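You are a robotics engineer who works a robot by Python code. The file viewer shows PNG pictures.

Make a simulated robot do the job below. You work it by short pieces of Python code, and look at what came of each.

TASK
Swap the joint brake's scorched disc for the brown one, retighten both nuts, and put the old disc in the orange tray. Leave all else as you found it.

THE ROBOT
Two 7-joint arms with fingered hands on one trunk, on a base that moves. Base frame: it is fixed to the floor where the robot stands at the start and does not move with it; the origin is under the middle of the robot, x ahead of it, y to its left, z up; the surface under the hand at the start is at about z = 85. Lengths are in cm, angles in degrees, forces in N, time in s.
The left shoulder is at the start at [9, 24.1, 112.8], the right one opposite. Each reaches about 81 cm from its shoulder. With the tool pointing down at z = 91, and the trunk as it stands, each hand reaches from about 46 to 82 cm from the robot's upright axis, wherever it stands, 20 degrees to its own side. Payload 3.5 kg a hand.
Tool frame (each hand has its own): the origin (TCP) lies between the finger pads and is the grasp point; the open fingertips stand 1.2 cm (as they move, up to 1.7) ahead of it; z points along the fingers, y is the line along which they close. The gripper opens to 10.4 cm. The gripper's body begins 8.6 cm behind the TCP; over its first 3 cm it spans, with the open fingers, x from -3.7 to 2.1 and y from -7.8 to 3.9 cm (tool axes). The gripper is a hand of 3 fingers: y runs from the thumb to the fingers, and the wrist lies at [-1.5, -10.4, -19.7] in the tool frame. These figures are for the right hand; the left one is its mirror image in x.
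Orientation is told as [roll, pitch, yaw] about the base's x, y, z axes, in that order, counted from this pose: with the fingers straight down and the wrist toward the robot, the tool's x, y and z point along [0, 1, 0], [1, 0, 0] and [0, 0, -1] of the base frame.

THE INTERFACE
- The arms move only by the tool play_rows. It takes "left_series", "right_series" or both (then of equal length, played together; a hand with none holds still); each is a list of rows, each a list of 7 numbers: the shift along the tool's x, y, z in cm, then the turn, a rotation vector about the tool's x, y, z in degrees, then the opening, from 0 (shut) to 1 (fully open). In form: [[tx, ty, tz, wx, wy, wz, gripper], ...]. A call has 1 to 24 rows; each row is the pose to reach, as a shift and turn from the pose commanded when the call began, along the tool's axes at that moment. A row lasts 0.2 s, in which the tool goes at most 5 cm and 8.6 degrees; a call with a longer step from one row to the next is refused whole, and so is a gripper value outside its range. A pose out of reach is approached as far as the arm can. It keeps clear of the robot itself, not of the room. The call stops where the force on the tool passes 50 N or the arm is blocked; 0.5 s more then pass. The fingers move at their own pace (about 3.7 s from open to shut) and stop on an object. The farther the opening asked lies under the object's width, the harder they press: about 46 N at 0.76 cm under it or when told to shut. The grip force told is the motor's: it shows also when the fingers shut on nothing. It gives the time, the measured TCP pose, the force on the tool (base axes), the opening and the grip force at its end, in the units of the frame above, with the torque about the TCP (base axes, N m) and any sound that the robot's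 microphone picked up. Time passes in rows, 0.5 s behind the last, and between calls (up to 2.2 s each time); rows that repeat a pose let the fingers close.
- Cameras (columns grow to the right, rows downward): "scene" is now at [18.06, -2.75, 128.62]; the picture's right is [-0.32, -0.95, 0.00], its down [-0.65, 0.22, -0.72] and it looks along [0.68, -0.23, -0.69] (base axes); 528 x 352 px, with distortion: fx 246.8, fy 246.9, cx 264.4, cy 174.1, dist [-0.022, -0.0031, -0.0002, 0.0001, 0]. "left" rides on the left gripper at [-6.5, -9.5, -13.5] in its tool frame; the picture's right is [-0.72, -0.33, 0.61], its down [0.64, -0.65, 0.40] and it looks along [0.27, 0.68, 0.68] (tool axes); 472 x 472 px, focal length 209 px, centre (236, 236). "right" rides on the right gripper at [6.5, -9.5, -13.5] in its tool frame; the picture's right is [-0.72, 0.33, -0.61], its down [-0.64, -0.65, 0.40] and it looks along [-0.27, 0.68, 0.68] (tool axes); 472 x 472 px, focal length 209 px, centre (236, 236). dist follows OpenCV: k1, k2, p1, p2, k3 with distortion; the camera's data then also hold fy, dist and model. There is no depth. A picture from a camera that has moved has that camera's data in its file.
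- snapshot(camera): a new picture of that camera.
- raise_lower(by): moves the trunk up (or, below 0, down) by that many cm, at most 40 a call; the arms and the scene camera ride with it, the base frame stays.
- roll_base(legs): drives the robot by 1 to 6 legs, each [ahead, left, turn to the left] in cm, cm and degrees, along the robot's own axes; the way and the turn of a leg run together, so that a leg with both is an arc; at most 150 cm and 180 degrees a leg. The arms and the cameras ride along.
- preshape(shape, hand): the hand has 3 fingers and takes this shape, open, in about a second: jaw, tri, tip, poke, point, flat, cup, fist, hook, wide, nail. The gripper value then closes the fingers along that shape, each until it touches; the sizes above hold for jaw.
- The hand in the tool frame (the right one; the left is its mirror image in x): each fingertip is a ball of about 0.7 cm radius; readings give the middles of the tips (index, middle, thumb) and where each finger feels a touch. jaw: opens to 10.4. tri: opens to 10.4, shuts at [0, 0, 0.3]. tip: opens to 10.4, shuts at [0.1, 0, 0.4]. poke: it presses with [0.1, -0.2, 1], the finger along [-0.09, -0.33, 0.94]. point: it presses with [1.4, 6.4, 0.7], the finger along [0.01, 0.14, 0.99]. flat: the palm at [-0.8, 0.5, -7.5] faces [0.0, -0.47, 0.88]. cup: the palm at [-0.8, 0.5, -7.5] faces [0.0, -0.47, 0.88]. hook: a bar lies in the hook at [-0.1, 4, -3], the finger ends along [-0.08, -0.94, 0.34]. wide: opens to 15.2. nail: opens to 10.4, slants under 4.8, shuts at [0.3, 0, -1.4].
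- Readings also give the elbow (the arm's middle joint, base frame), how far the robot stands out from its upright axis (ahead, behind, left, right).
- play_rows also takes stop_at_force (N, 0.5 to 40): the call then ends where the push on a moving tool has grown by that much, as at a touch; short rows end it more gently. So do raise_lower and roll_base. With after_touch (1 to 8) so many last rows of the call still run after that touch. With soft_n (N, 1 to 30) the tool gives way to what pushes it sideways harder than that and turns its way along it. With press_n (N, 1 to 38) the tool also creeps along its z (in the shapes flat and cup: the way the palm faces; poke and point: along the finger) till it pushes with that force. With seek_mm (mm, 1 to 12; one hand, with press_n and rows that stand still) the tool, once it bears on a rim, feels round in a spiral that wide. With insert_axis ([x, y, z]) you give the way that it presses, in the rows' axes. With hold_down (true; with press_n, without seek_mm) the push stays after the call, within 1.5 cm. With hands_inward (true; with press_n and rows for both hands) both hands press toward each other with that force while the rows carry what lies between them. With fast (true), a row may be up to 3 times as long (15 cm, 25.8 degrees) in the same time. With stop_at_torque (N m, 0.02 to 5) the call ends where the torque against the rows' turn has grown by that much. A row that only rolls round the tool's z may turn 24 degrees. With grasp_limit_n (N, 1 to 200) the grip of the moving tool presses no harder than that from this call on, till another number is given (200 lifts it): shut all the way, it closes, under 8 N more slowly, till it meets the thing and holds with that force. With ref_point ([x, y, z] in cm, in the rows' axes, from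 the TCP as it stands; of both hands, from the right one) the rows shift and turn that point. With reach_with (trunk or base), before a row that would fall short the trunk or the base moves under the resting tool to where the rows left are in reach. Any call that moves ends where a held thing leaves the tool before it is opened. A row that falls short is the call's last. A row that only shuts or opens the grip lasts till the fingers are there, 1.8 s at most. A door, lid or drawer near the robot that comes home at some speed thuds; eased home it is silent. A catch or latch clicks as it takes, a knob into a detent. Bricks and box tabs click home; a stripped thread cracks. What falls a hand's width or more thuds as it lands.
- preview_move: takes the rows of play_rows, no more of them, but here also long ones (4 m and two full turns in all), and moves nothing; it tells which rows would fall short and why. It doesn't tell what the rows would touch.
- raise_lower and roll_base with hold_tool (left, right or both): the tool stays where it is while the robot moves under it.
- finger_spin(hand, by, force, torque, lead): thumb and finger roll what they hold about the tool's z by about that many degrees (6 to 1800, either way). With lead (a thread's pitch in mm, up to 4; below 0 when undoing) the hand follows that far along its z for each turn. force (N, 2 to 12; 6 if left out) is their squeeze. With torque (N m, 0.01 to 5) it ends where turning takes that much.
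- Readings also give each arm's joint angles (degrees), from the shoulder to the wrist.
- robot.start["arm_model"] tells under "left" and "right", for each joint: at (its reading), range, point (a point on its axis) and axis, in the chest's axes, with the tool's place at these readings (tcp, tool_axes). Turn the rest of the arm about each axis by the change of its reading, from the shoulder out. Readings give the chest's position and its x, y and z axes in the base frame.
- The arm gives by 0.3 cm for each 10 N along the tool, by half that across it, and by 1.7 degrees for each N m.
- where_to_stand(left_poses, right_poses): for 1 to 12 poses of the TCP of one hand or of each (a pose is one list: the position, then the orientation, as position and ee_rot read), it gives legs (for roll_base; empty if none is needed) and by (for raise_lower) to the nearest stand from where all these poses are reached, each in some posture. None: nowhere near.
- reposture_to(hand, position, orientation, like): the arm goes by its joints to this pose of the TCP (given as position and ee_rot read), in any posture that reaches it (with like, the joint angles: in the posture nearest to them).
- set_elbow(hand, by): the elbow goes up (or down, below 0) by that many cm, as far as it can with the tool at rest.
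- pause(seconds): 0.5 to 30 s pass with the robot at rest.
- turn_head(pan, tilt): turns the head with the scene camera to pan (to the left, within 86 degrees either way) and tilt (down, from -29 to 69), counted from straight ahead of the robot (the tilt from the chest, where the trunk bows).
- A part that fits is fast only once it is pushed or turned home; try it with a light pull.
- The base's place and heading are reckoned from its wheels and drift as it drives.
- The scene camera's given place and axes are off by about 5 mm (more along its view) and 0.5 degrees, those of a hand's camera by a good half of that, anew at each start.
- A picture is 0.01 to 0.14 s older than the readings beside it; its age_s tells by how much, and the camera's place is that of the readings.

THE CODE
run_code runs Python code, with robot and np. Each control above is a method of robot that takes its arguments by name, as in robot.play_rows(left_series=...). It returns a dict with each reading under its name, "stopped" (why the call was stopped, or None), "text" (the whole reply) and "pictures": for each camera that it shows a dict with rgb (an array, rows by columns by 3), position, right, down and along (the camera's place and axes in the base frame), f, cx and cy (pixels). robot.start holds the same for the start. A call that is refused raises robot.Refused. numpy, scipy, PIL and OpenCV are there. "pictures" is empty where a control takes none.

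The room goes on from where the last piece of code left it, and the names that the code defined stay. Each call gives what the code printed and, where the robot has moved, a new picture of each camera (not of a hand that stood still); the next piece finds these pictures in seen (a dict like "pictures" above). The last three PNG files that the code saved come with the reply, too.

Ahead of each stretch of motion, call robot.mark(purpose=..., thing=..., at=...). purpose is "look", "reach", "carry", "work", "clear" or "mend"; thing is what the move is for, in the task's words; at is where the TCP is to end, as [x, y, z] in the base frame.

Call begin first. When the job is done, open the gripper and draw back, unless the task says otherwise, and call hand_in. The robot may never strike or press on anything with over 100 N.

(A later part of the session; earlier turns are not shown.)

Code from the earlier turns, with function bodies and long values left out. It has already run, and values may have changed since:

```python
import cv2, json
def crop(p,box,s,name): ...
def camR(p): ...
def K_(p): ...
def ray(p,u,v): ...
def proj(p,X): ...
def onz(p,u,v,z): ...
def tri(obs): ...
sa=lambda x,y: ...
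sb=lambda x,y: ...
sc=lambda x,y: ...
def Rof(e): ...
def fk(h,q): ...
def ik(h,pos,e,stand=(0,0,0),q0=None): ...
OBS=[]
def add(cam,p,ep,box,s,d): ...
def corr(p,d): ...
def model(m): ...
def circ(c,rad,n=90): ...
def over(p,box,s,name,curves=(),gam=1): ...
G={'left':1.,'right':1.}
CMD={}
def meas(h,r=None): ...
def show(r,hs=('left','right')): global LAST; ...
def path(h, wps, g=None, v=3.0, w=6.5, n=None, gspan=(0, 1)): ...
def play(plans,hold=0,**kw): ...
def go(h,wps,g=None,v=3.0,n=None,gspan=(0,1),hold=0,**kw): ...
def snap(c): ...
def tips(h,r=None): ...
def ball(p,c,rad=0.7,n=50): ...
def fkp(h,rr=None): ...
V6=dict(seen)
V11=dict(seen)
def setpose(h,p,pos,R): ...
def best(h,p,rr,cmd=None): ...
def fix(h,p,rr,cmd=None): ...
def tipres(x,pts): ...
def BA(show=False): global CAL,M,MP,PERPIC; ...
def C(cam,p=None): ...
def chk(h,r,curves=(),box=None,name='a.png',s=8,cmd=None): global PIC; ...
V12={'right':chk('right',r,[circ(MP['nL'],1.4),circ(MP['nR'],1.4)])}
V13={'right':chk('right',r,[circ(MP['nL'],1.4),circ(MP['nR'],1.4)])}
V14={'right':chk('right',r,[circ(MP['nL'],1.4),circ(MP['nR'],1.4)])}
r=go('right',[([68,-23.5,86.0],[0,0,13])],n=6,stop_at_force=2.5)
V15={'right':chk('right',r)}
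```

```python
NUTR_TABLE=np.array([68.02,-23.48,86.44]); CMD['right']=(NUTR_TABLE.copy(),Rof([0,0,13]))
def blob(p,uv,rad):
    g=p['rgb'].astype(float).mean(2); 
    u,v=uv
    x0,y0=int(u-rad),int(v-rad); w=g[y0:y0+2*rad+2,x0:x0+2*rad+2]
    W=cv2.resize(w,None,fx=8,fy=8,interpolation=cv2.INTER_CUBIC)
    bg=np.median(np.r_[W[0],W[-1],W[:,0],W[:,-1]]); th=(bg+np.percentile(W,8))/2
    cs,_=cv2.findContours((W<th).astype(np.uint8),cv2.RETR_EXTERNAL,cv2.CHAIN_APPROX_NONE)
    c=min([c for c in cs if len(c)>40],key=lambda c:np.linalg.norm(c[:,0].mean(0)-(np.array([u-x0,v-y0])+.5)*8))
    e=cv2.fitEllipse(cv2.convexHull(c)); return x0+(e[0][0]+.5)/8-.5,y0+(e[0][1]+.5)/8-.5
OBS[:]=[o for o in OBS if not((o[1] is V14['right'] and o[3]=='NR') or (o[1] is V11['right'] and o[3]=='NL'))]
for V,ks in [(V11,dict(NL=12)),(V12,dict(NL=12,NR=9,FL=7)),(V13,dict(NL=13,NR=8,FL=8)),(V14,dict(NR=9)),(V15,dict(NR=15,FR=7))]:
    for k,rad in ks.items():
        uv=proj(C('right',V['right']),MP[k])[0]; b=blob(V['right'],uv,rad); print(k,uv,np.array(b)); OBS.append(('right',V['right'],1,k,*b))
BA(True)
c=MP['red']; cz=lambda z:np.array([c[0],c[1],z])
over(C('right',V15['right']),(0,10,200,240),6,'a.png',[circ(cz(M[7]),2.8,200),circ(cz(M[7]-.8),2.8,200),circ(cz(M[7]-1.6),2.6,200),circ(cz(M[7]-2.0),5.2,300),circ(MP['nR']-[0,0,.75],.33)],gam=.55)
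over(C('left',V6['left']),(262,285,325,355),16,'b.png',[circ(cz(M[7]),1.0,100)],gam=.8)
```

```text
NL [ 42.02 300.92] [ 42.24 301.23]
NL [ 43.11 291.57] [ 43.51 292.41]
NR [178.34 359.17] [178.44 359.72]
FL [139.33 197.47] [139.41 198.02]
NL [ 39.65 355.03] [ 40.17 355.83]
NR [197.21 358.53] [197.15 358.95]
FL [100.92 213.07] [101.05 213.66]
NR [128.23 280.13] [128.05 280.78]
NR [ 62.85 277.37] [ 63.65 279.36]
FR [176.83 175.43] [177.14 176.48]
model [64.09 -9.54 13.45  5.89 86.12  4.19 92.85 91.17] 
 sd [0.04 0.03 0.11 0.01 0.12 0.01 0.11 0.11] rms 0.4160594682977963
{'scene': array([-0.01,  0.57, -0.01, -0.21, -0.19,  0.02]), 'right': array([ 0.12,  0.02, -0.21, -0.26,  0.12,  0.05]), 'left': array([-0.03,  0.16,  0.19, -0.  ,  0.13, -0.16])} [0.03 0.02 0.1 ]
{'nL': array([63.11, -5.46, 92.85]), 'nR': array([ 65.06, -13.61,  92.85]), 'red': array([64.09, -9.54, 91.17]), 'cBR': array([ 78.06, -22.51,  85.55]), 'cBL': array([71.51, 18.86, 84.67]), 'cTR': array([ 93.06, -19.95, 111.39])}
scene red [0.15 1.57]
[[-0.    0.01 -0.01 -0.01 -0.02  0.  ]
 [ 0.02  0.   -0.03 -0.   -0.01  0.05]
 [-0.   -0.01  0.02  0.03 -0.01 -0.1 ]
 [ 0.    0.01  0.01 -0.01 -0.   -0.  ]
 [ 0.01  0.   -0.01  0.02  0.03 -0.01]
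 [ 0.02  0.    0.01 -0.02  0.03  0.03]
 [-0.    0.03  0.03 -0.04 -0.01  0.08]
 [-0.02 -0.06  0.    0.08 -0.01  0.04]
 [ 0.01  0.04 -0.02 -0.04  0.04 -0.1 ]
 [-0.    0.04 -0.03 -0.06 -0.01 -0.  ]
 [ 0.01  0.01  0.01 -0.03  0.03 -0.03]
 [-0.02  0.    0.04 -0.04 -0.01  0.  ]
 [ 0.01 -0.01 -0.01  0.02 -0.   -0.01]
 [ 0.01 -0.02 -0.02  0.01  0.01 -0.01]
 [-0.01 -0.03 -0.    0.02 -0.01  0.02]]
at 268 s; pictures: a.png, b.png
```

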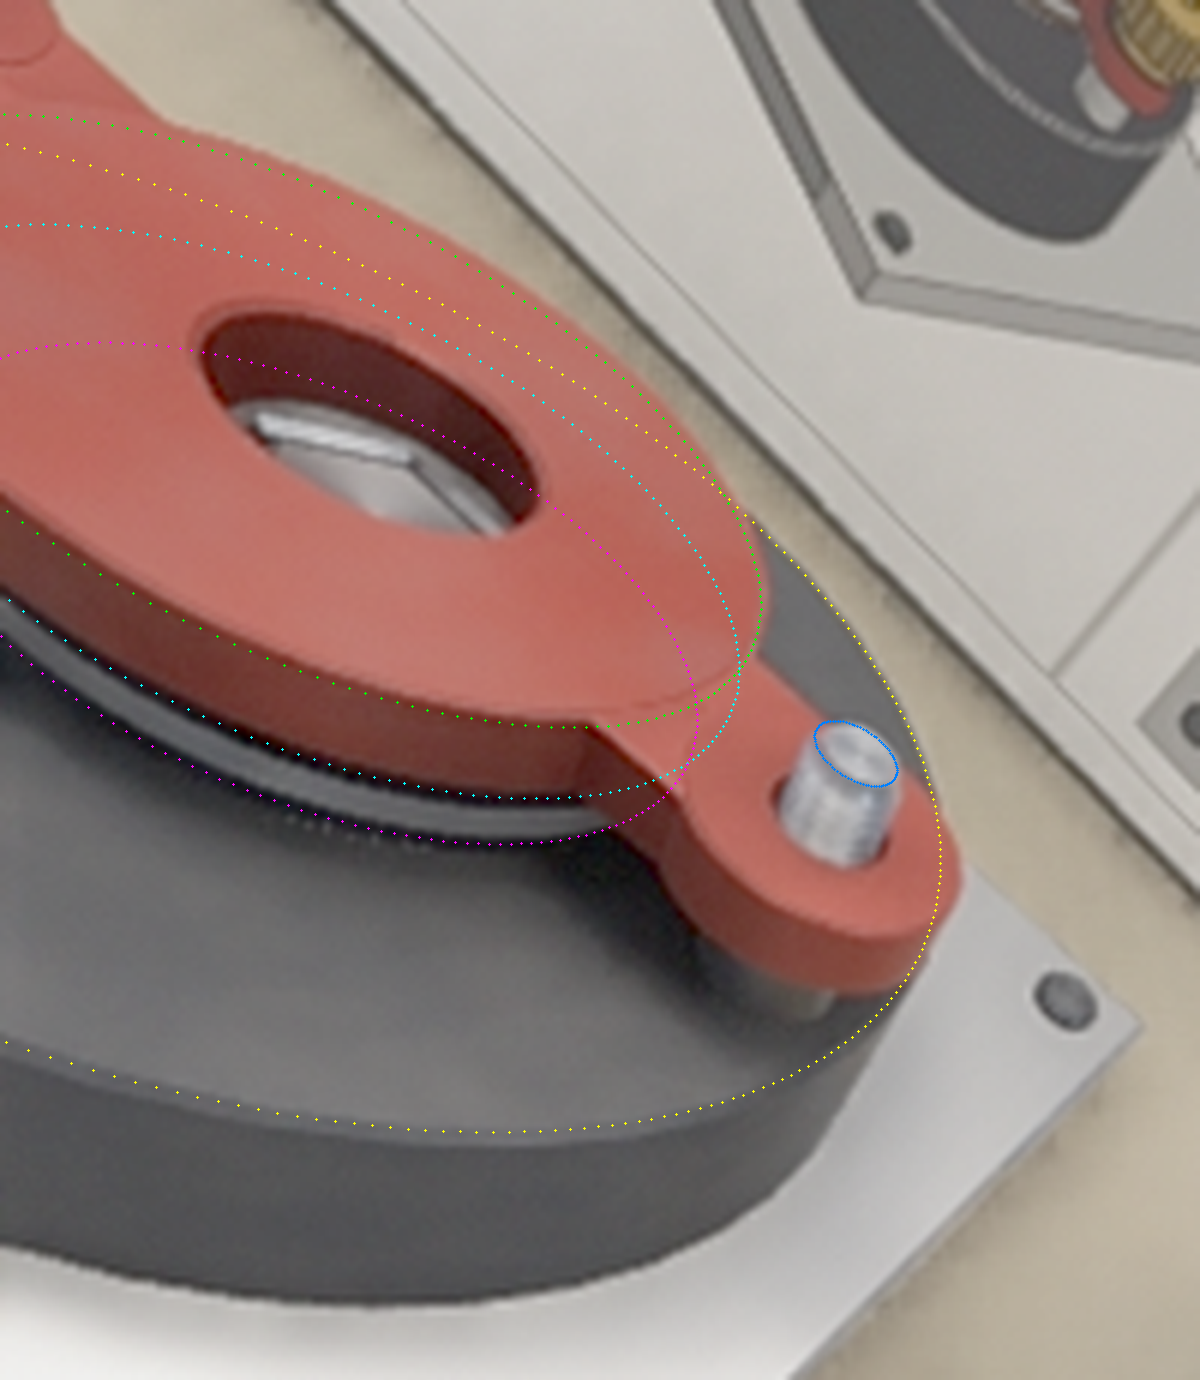

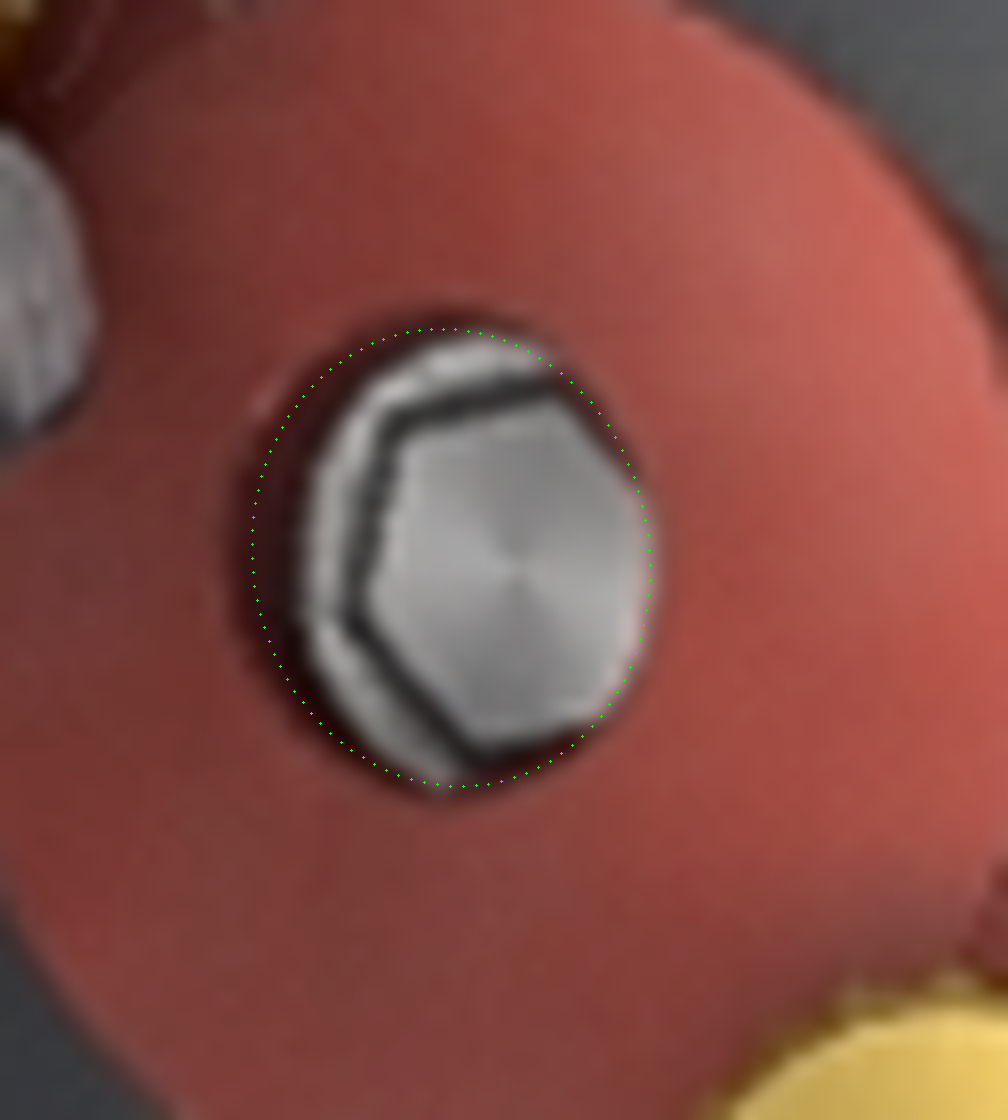

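```python
def release_path(h,g,wps,gend=None,n=None,gspan=(0,1),v=3.0):
    G[h]=g; rows,c,ge=path(h,wps,gend,n=n,gspan=gspan,v=v)
    return [[0,0,0,0,0,0,g]]+rows,c,ge
YB=13.45
robot.mark(purpose='reach',thing='red pressure plate',at=[64.12,-9.53,91.25])
r=play({'right':release_path('right',.42,[(NUTR_TABLE+[0,0,4],[0,0,13]),([66.5,-18,95],[0,0,13]),([64.12,-9.53,94.5],[0,0,YB]),([64.12,-9.53,91.25],[0,0,YB])],gend=.70,n=16,gspan=(.15,.6))})
V16={'right':chk('right',r,[circ(MP['red'],2.8,150),circ(MP['red'],1.05)])}; R16=r
```

```text
t 272.5 stopped: None
right {'position': [64.15, -9.48, 91.16], 'ee_rot': [-0.1, 0.1, 13.2], 'ft_force': [0.5, 0.6, -0.4], 'moment': [-0.03, -0.04, 0.01], 'opening': 7.46, 'finger_force': 0.1, 'shape': 'tip', 'fingertips': [[-0.1, 4.32, 0.44], [-0.84, -0.36, -4.65], [0.02, -4.3, 0.4]], 'joint angles': [98.0, 20.3, -89.6, 98.3, 55.3, -69.5, 60.6], "joints allow a turn about the tool's z of": [110.0, -110.0]}
best [64.12 -9.56 91.08]
at 272 s; pictures: scene, right, a.png
```

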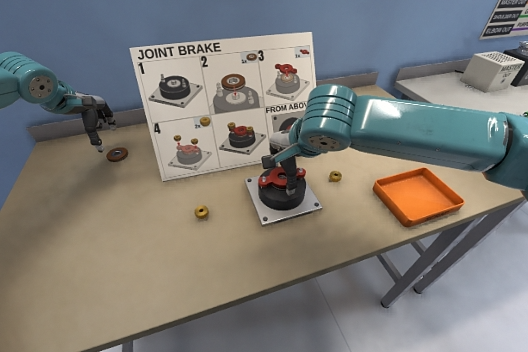

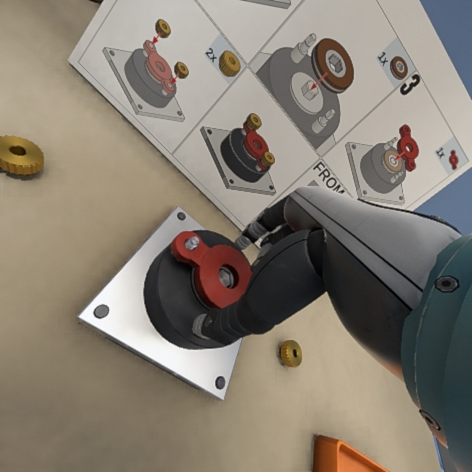

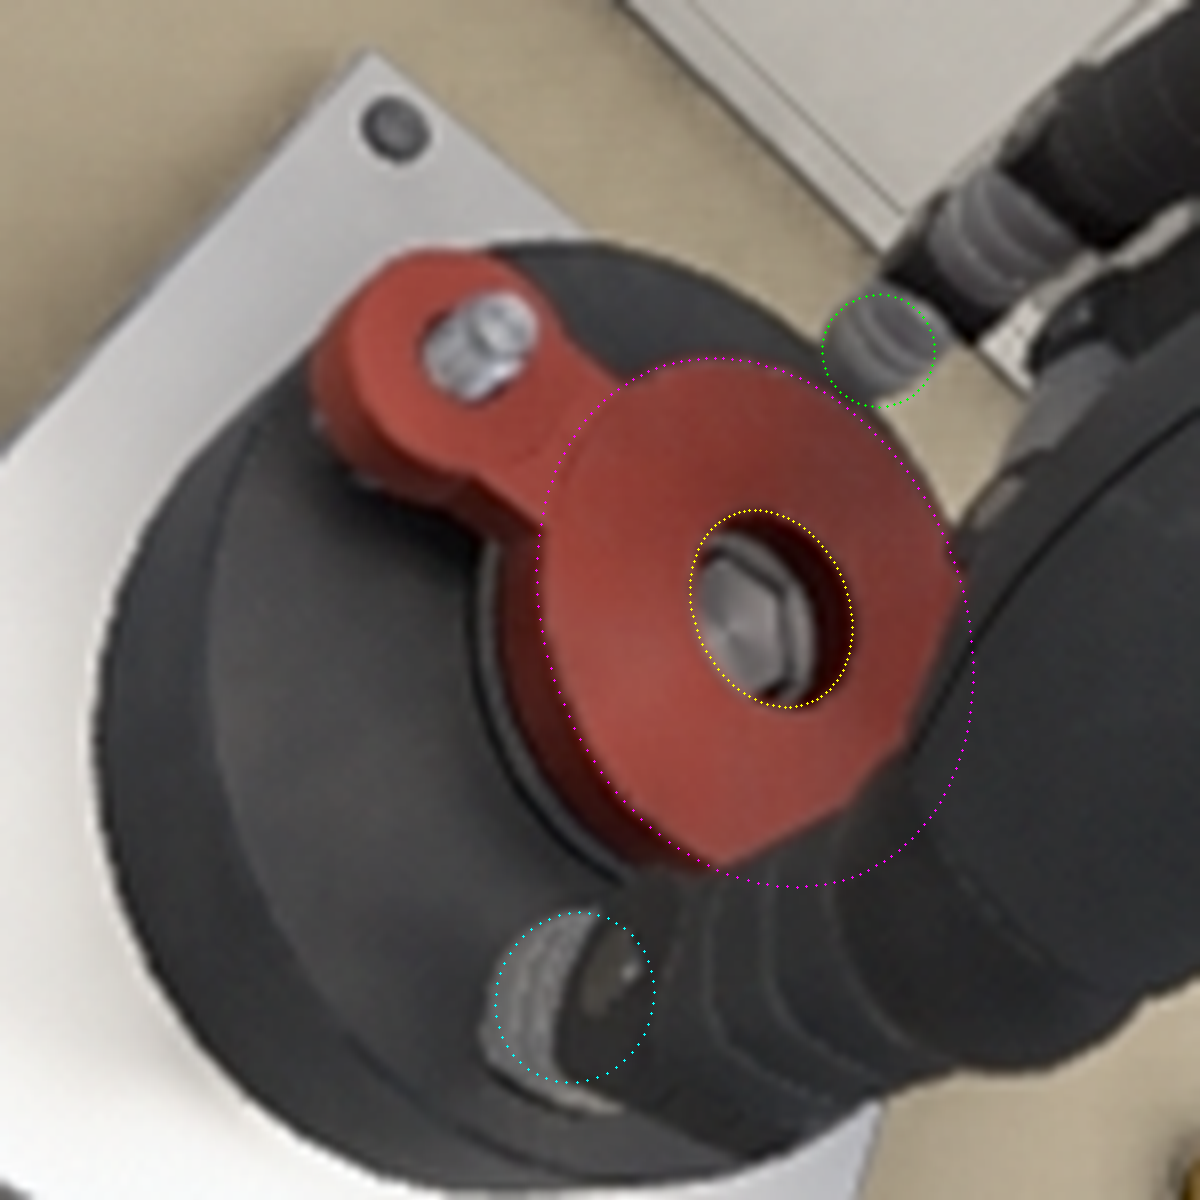

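```python
CMD['right']=(np.array([64.12,-9.55,91.09]),Rof([0,0,YB]))
r=go('right',[([64.12,-9.54,91.25],[0,0,YB])],g=0.45,n=1,hold=3,grasp_limit_n=10)
V17={'right':chk('right',r,[circ(MP['red'],2.8,150),circ(MP['red'],1.05)],name='b.png')}; R17=r
if r['right_finger_force']>6 and r['right_opening']>4.9:
    robot.mark(purpose='carry',thing='red pressure plate',at=[57.5,-26,85.7])
    r=go('right',[([64.12,-9.54,94.2],[0,0,YB])],n=5,stop_at_force=6)
    V18={'right':chk('right',r)}; R18=r
ps=C('scene')
for uv in [(374,181),(426,167),(465,201),(407,219)]: print('tray',onz(ps,*uv,87.3))
```

```text
t 273.7 stopped: None
right {'position': [64.11, -9.52, 91.56], 'ee_rot': [-0.1, 0.1, 13.1], 'ft_force': [1.2, -0.3, -0.7], 'mean force': [0.01, 0.19, -0.19], 'moment': [0.02, 0.01, -0.01], 'opening': 4.99, 'finger_force': 10.0, 'shape': 'tip', 'fingertips': [[0.03, 2.98, 0.39], [-0.81, -0.39, -5.15], [0.02, -3.51, 0.3]], 'touch': [[0.07, 2.55, 0.41], None, [0.02, -2.96, 0.29]], 'joint angles': [98.2, 20.2, -89.4, 98.0, 55.5, -69.5, 60.3], "joints allow a turn about the tool's z of": [110.0, -110.0]}
best [64.21 -9.57 91.39]
t 275.3 stopped: None
right {'position': [64.22, -9.5, 94.44], 'ee_rot': [-0.1, 0.1, 13.1], 'ft_force': [0.4, 0.4, -0.4], 'moment': [0.02, -0.01, 0.0], 'opening': 4.95, 'finger_force': 9.2, 'shape': 'tip', 'fingertips': [[-0.09, 3.03, 0.37], [-0.78, -0.42, -5.85], [0.02, -3.51, 0.3]], 'touch': [[-0.01, 2.69, 0.4], None, [0.12, -2.99, 0.24]], 'joint angles': [100.8, 20.3, -87.0, 98.4, 58.9, -72.2, 58.9], "joints allow a turn about the tool's z of": [110.0, -110.0]}
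best [64.15 -9.56 94.36]
tray [ 64.2  -31.21  87.3 ]
tray [ 67.61 -46.05  87.3 ]
tray [ 56.49 -48.57  87.3 ]
tray [ 53.28 -33.55  87.3 ]
at 275 s; pictures: scene, right, b.png, a.png
```

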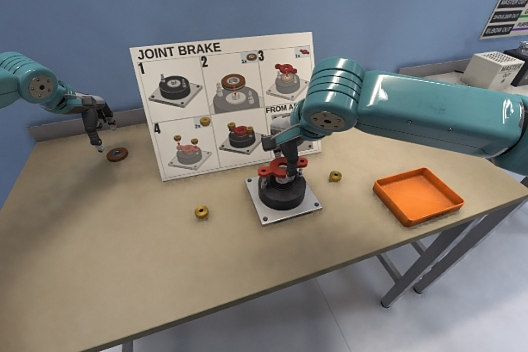

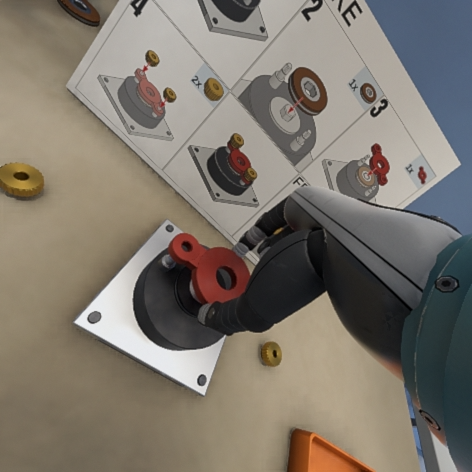

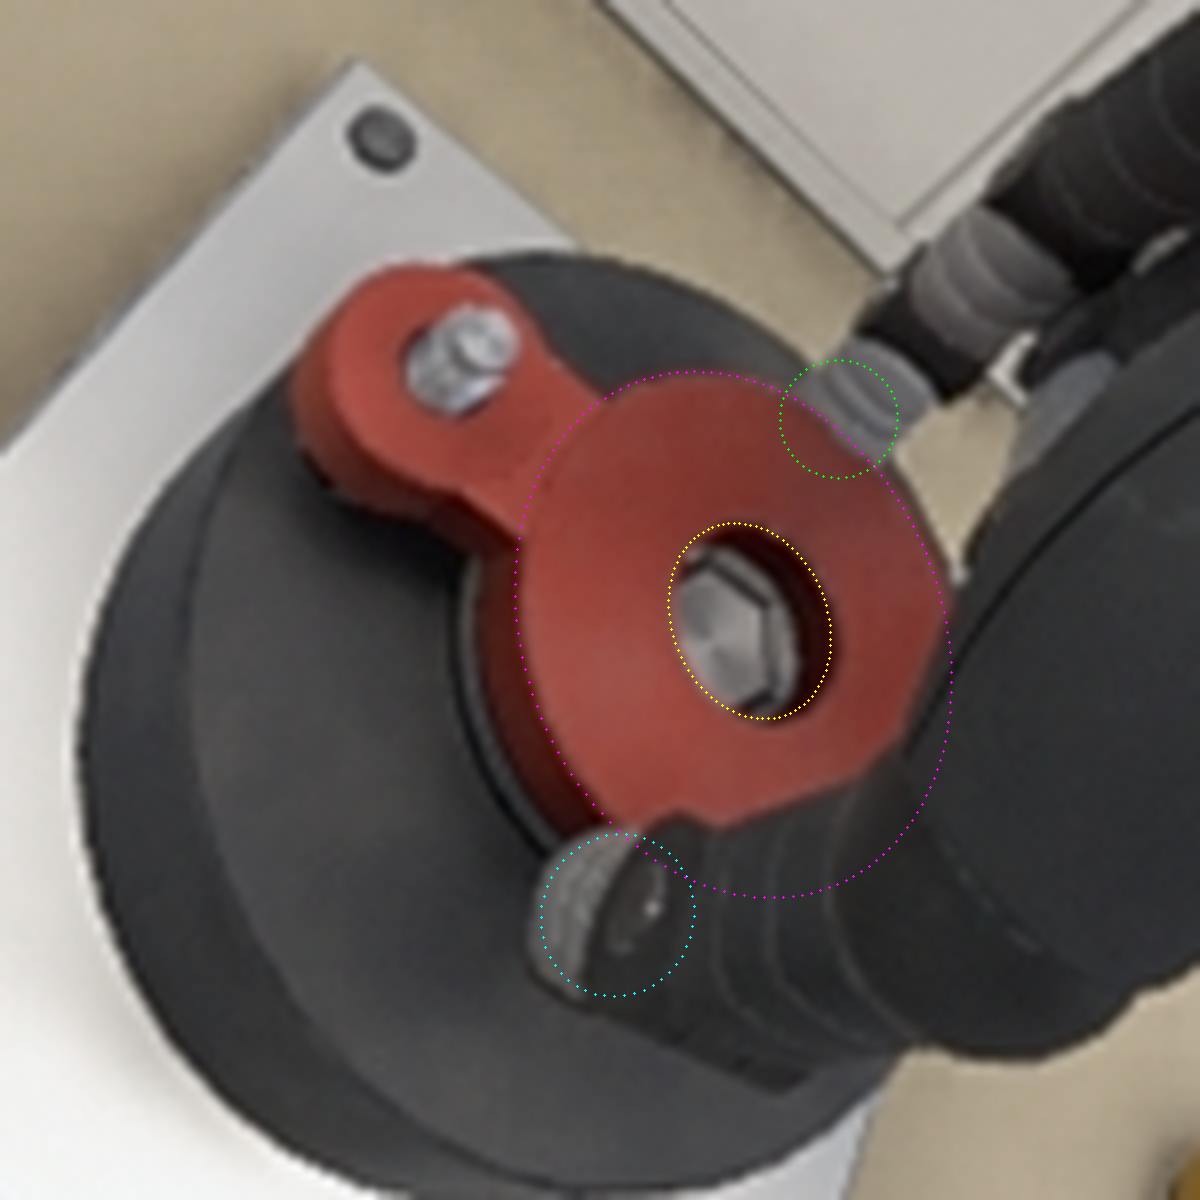

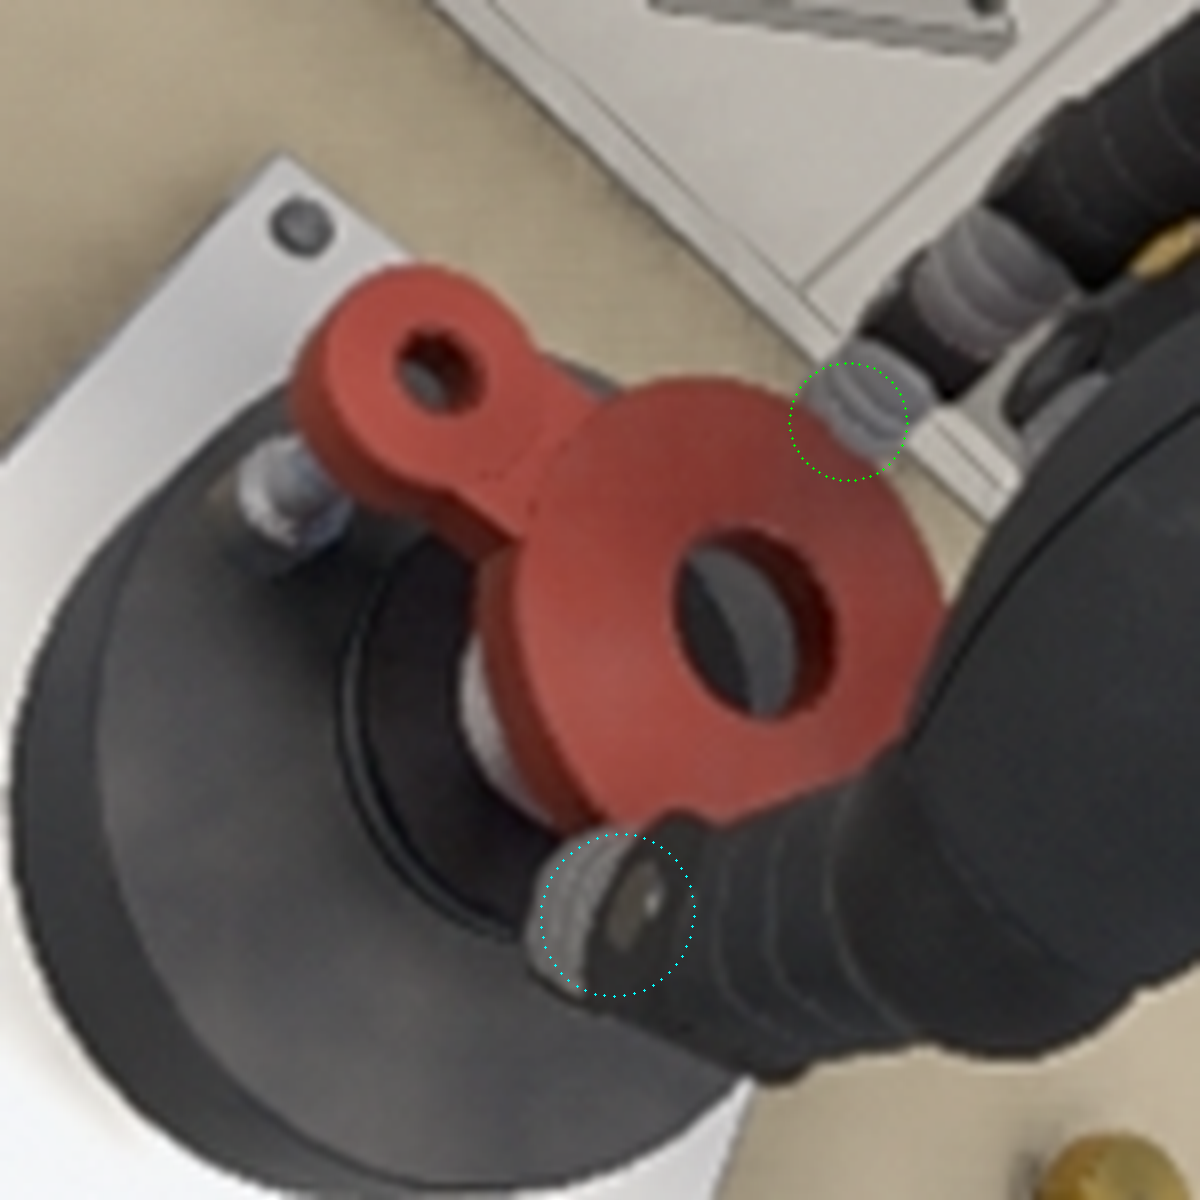

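```python
CMD['right']=(np.array([64.15,-9.55,94.35]),Rof([0,0,YB]))
robot.mark(purpose='carry',thing='red pressure plate',at=[57,-25,85.9])
r=go('right',[([58.5,-22.5,93.5],[0,0,YB]),([57,-25,89.5],[0,0,YB]),([57,-25,86.8],[0,0,YB])])
r=go('right',[([57,-25,85.4],[0,0,YB])],n=6,stop_at_force=2.5)
V19={'right':chk('right',r)}; R19=r
```

```text
t 277.7 stopped: None
right {'position': [57.03, -25.12, 86.77], 'ee_rot': [0.0, 0.1, 13.2], 'ft_force': [-0.1, 0.7, -0.4], 'moment': [0.0, 0.0, 0.02], 'opening': 4.95, 'finger_force': 10.3, 'shape': 'tip', 'fingertips': [[-0.09, 3.03, 0.37], [-0.78, -0.42, -5.85], [0.02, -3.51, 0.3]], 'touch': [[0.01, 2.63, 0.41], None, [0.1, -2.99, 0.29]], 'joint angles': [91.0, 52.7, -90.5, 119.5, 51.7, -60.4, 52.6], "joints allow a turn about the tool's z of": [130.0, -200.0]}
t 279.1 stopped: stopped in row 5 (right hand): the force on the tool changed by as much as was asked; the commanded pose now lies on the row's line, as far along as the tool got
right {'position': [57.01, -25.16, 86.15], 'ee_rot': [-0.1, 0.0, 13.1], 'ft_force': [-0.3, 0.2, 0.3], 'moment': [0.0, 0.02, 0.01], 'opening': 4.91, 'finger_force': 9.6, 'shape': 'tip', 'fingertips': [[0.04, 3.04, 0.39], [-0.78, -0.42, -5.85], [-0.08, -3.5, 0.25]], 'touch': [[0.08, 2.72, 0.55], None, [-0.13, -3.06, 0.27]], 'joint angles': [90.2, 52.4, -90.6, 119.2, 50.7, -60.0, 52.9], "joints allow a turn about the tool's z of": [130.0, -200.0]}
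stopped in row 5 (right hand) : the force on the tool changed by as much as was asked; the commanded pose now lies on the row's line, as far along as the tool got
best [ 57.   -25.15  86.14]
at 279 s; pictures: scene, right, a.png
```

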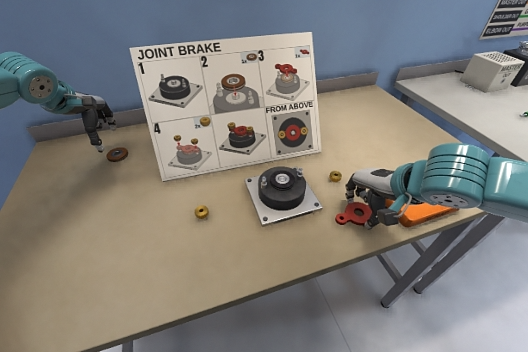

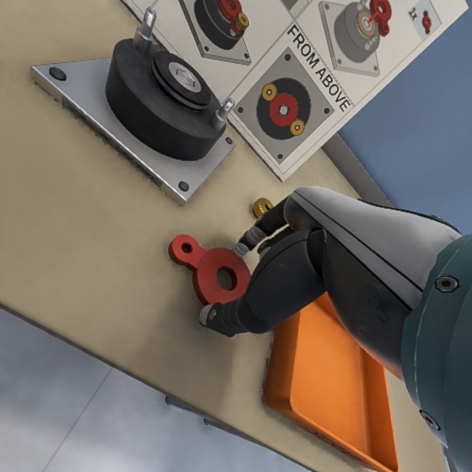

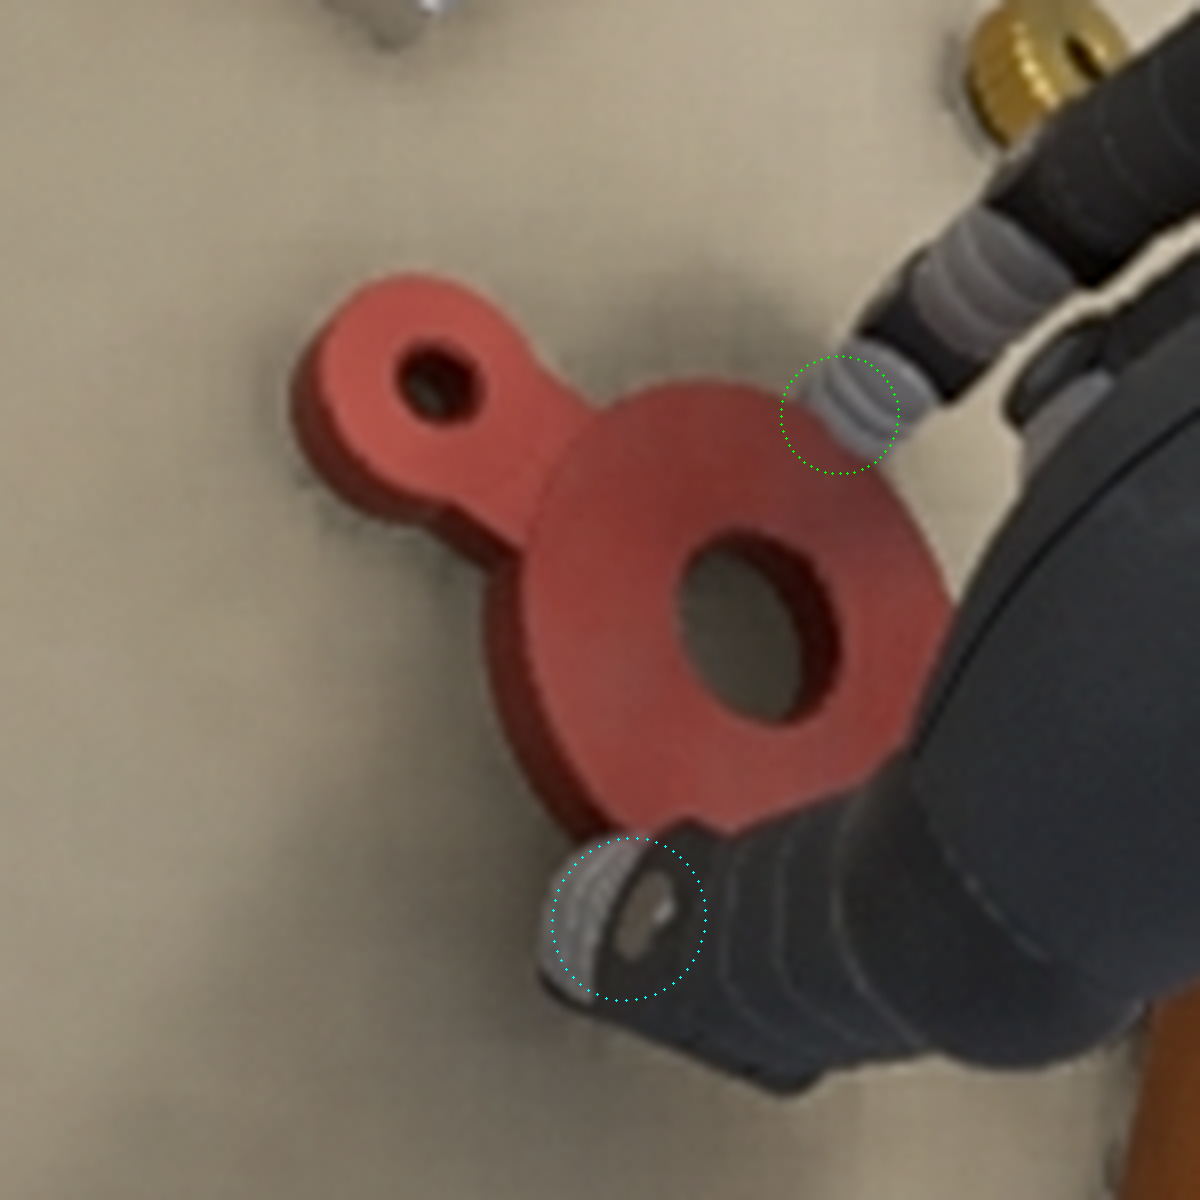

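```python
PLATE_TABLE=np.array([57.0,-25.12,86.12]); CMD['right']=(PLATE_TABLE.copy(),Rof([0,0,YB]))
def addbolts(h,p,ks):
    for k,rad in ks.items():
        uv=proj(C(h,p),MP[k])[0]; b=blob(p,uv,rad); print(k,uv,np.array(b))
        if np.linalg.norm(uv-b)<3.5: OBS.append((h,p,1,k,*b))
addbolts('right',V16['right'],dict(NL=11,NR=8,FL=6)); addbolts('right',V17['right'],dict(NL=11,NR=8,FL=6)); addbolts('right',V18['right'],dict(NL=10,NR=7,FL=6)); addbolts('right',V19['right'],dict(NL=11,NR=8,FR=5))
BA(True)
c=MP['red']
over(C('right',V19['right']),(125,0,245,135),9,'a.png',[circ(cz(90.35),2.7,100),circ(cz(89.5),2.7,100),circ(cz(89.1),5.2,200)],gam=.5)
def hexv(c,rad,a,n=8):
    vs=[np.array([c[0]+rad*np.cos(np.radians(a+60*i)),c[1]+rad*np.sin(np.radians(a+60*i)),c[2]]) for i in range(7)]
    return np.array([vs[i]+(vs[i+1]-vs[i])*t for i in range(6) for t in np.arange(n)/n])
def hexfit(p,box,s,pts,z,c=None):
    X=np.array([onz(p,box[0]+x/s-.5,box[1]+y/s-.5,z) for x,y in pts]); c=X.mean(0) if c is None else c
    d=X-c; a=np.degrees(np.arctan2(d[:,1],d[:,0])); am=np.degrees(np.angle(np.exp(6j*np.radians(a)).mean()))/6
    print('c',c,'r',np.linalg.norm(d[:,:2],axis=1),'ang',a,'mean',am); return c,am
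p=C('left',V6['left'])
hc=onz(p,262+516/16-.5,285+572/16-.5,90.2); print(hc)
hexfit(p,(262,285),16,[(403,438),(555,402),(368,617),(483,748),(608,712)],90.2,hc)
p=C('left',V11['left'])
dc,da=hexfit(p,(240,255),15,[(450,355),(565,380),(600,497),(515,620),(398,598),(362,475)],85.7)
for x,y in [(530,125),(168,540),(838,470),(480,886),(270,255),(735,770)]: print(np.linalg.norm(onz(p,240+x/15-.5,255+y/15-.5,85.7)-dc))
over(p,(240,255,310,325),15,'b.png',[circ(dc,2.7,120),circ(dc-[0,0,.8],2.7,120),hexv(dc,.98,da)],gam=.6)
```

```text
NL [101.11 310.2 ] [100.87 311.07]
NR [219.97 381.6 ] [219.75 382.3 ]
FL [181.39 215.21] [180.86 215.84]
NL [ 99.24 311.81] [ 98.56 312.93]
NR [217.62 382.14] [217.76 383.64]
FL [179.52 216.72] [179.24 217.13]
NL [ 93.83 316.82] [ 93.89 317.  ]
NR [201.34 379.4 ] [201.36 379.79]
FL [169.33 227.83] [169.2  228.03]
NL [56.87 71.63] [57.17 73.71]
NR [183.29 184.5 ] [183.14 185.98]
FR [228.68 139.07] [228.51 140.19]
model [64.08 -9.55 13.48  5.89 86.11  4.19 92.84 91.16] 
 sd [0.04 0.03 0.1  0.01 0.11 0.01 0.11 0.11] rms 0.40698069015472466
{'scene': array([ 0.01,  0.58, -0.04, -0.21, -0.2 ,  0.01]), 'right': array([ 0.12,  0.03, -0.21, -0.21,  0.13,  0.05]), 'left': array([-0.03,  0.16,  0.18, -0.01,  0.13, -0.18])} [0.05 0.02 0.11]
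{'nL': array([63.11, -5.47, 92.84]), 'nR': array([ 65.06, -13.63,  92.84]), 'red': array([64.08, -9.55, 91.16]), 'cBR': array([ 78.08, -22.52,  85.53]), 'cBL': array([71.5 , 18.87, 84.66]), 'cTR': array([ 93.07, -19.95, 111.4 ])}
scene red [0.16 1.57]
[[-0.    0.01 -0.01 -0.01 -0.02  0.  ]
 [ 0.02  0.01 -0.03 -0.02 -0.    0.04]
 [-0.01 -0.01  0.02  0.03 -0.02 -0.1 ]
 [ 0.    0.01  0.01 -0.01  0.   -0.  ]
 [ 0.01  0.01 -0.   -0.01  0.04 -0.03]
 [ 0.02  0.01  0.   -0.02  0.04  0.03]
 [ 0.    0.03  0.02 -0.03 -0.    0.08]
 [-0.01 -0.06  0.    0.08  0.    0.04]
 [ 0.01  0.04 -0.02 -0.04  0.04 -0.1 ]
 [-0.    0.05 -0.03 -0.07 -0.    0.01]
 [ 0.01  0.02  0.01 -0.05  0.02 -0.05]
 [-0.03  0.01  0.03 -0.06 -0.02 -0.  ]
 [ 0.    0.   -0.02  0.   -0.01 -0.02]
 [ 0.01 -0.01 -0.02 -0.    0.01 -0.02]
 [-0.01 -0.01  0.    0.01 -0.01  0.01]
 [ 0.01 -0.03 -0.02  0.03  0.04  0.04]
 [-0.01 -0.01  0.07  0.06  0.01  0.02]
 [-0.    0.   -0.01  0.01 -0.01 -0.  ]
 [ 0.01 -0.06 -0.03  0.07 -0.01  0.02]]
[64.02 -9.49 90.2 ]
c [64.02 -9.49 90.2 ] r [0.85 0.83 0.83 0.82 0.75] ang [ 103.01   43.29  165.77 -134.2   -84.44] mean -17.19991241943818
c [82.48 33.34 85.7 ] r [1.02 0.98 0.96 1.   1.   1.  ] ang [ -15.57  -74.16 -129.41  166.17  108.35   50.28] mean -12.39154250023576
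2.7015540573024337
2.6939844630209855
2.6894095848909556
2.707752020032951
2.7035219825371626
2.758458032461246
at 279 s; pictures: a.png, b.png
```

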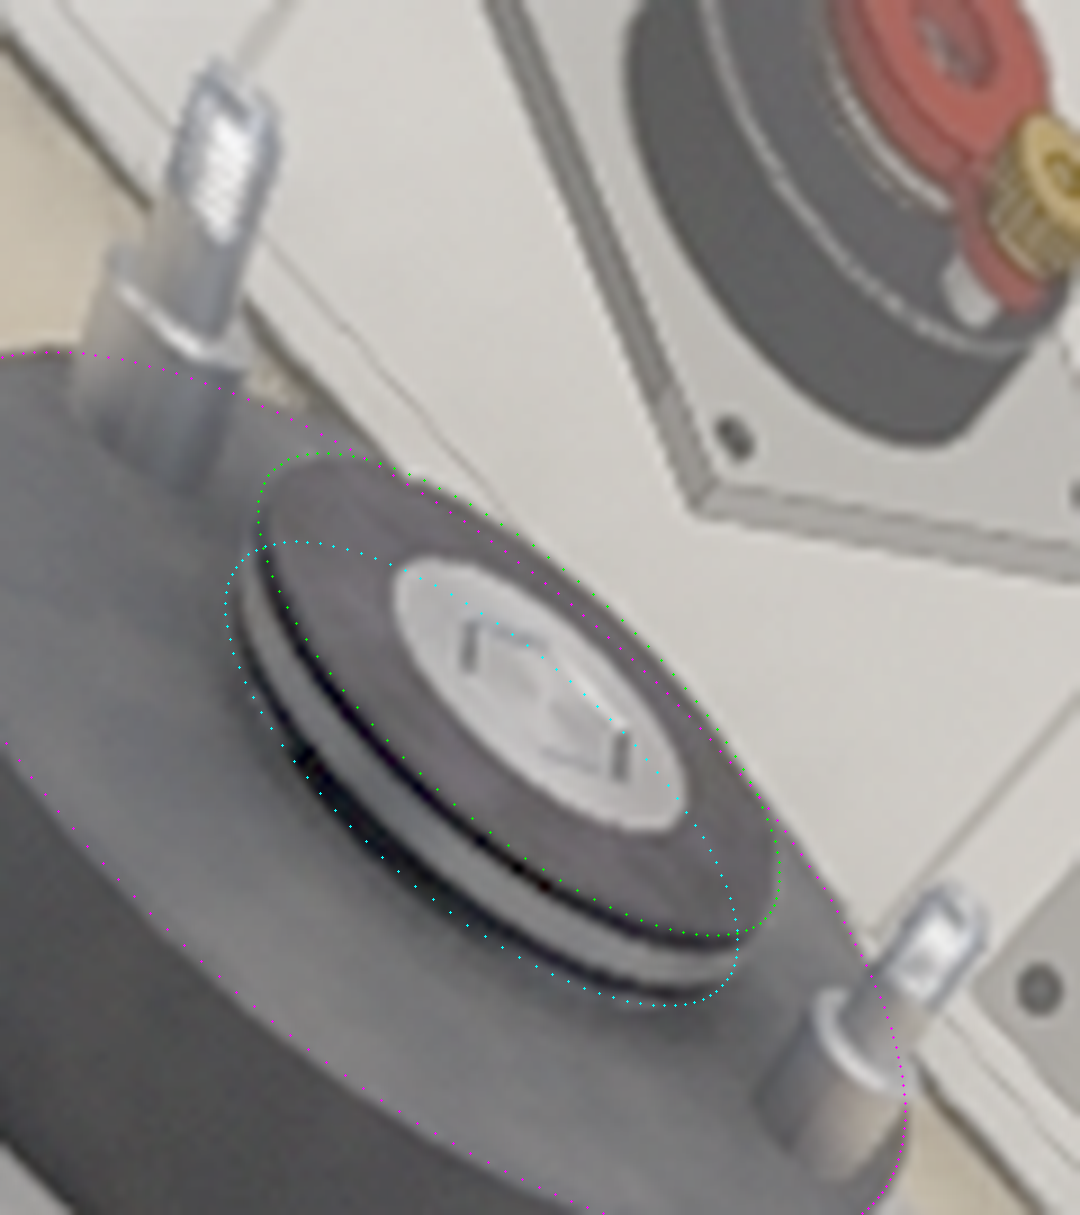

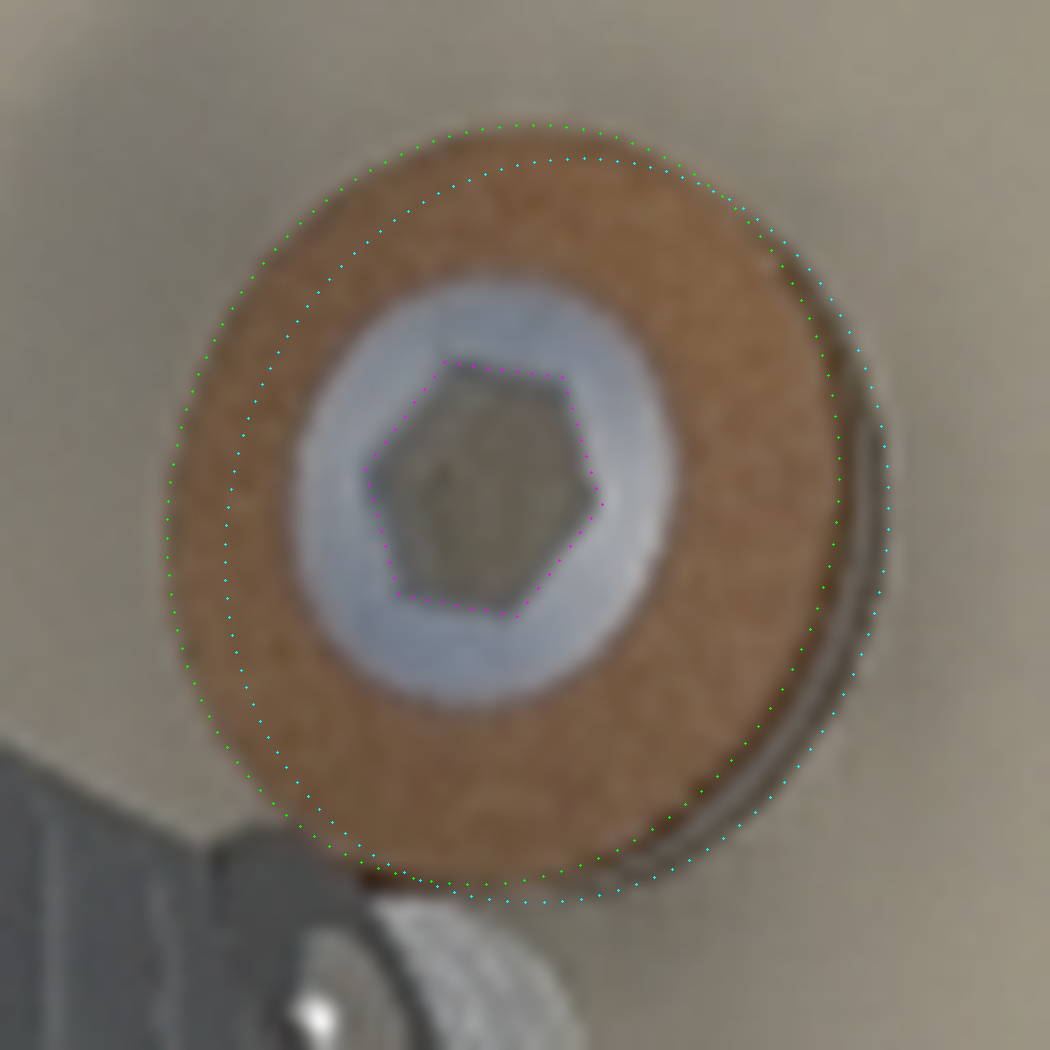

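```python
robot.mark(purpose='reach',thing='scorched disc',at=[64.1,-9.54,90.5])
r=play({'right':release_path('right',.70,[(PLATE_TABLE+[0,0,4],[0,0,YB]),([60,-18.5,95],[0,0,YB]),([64.1,-9.54,94.3],[0,0,YB]),([64.1,-9.54,90.6],[0,0,YB])],n=16)})
V20={'right':chk('right',r,[circ(cz(90.35),2.7,150),hexv(cz(90.35),.98,-16.5)])}; R20=r
```

```text
t 283.9 stopped: None
right {'position': [64.14, -9.46, 90.6], 'ee_rot': [-0.1, 0.1, 13.2], 'ft_force': [-0.8, 0.0, -0.1], 'moment': [-0.01, -0.02, 0.01], 'opening': 7.43, 'finger_force': 0.1, 'shape': 'tip', 'fingertips': [[0.0, 4.33, 0.41], [-0.82, -0.28, -4.73], [-0.02, -4.45, 0.3]], 'joint angles': [96.2, 20.2, -88.5, 98.4, 53.8, -70.1, 60.3], "joints allow a turn about the tool's z of": [110.0, -110.0]}
best [64.06 -9.46 90.52]
at 284 s; pictures: scene, right, a.png
```

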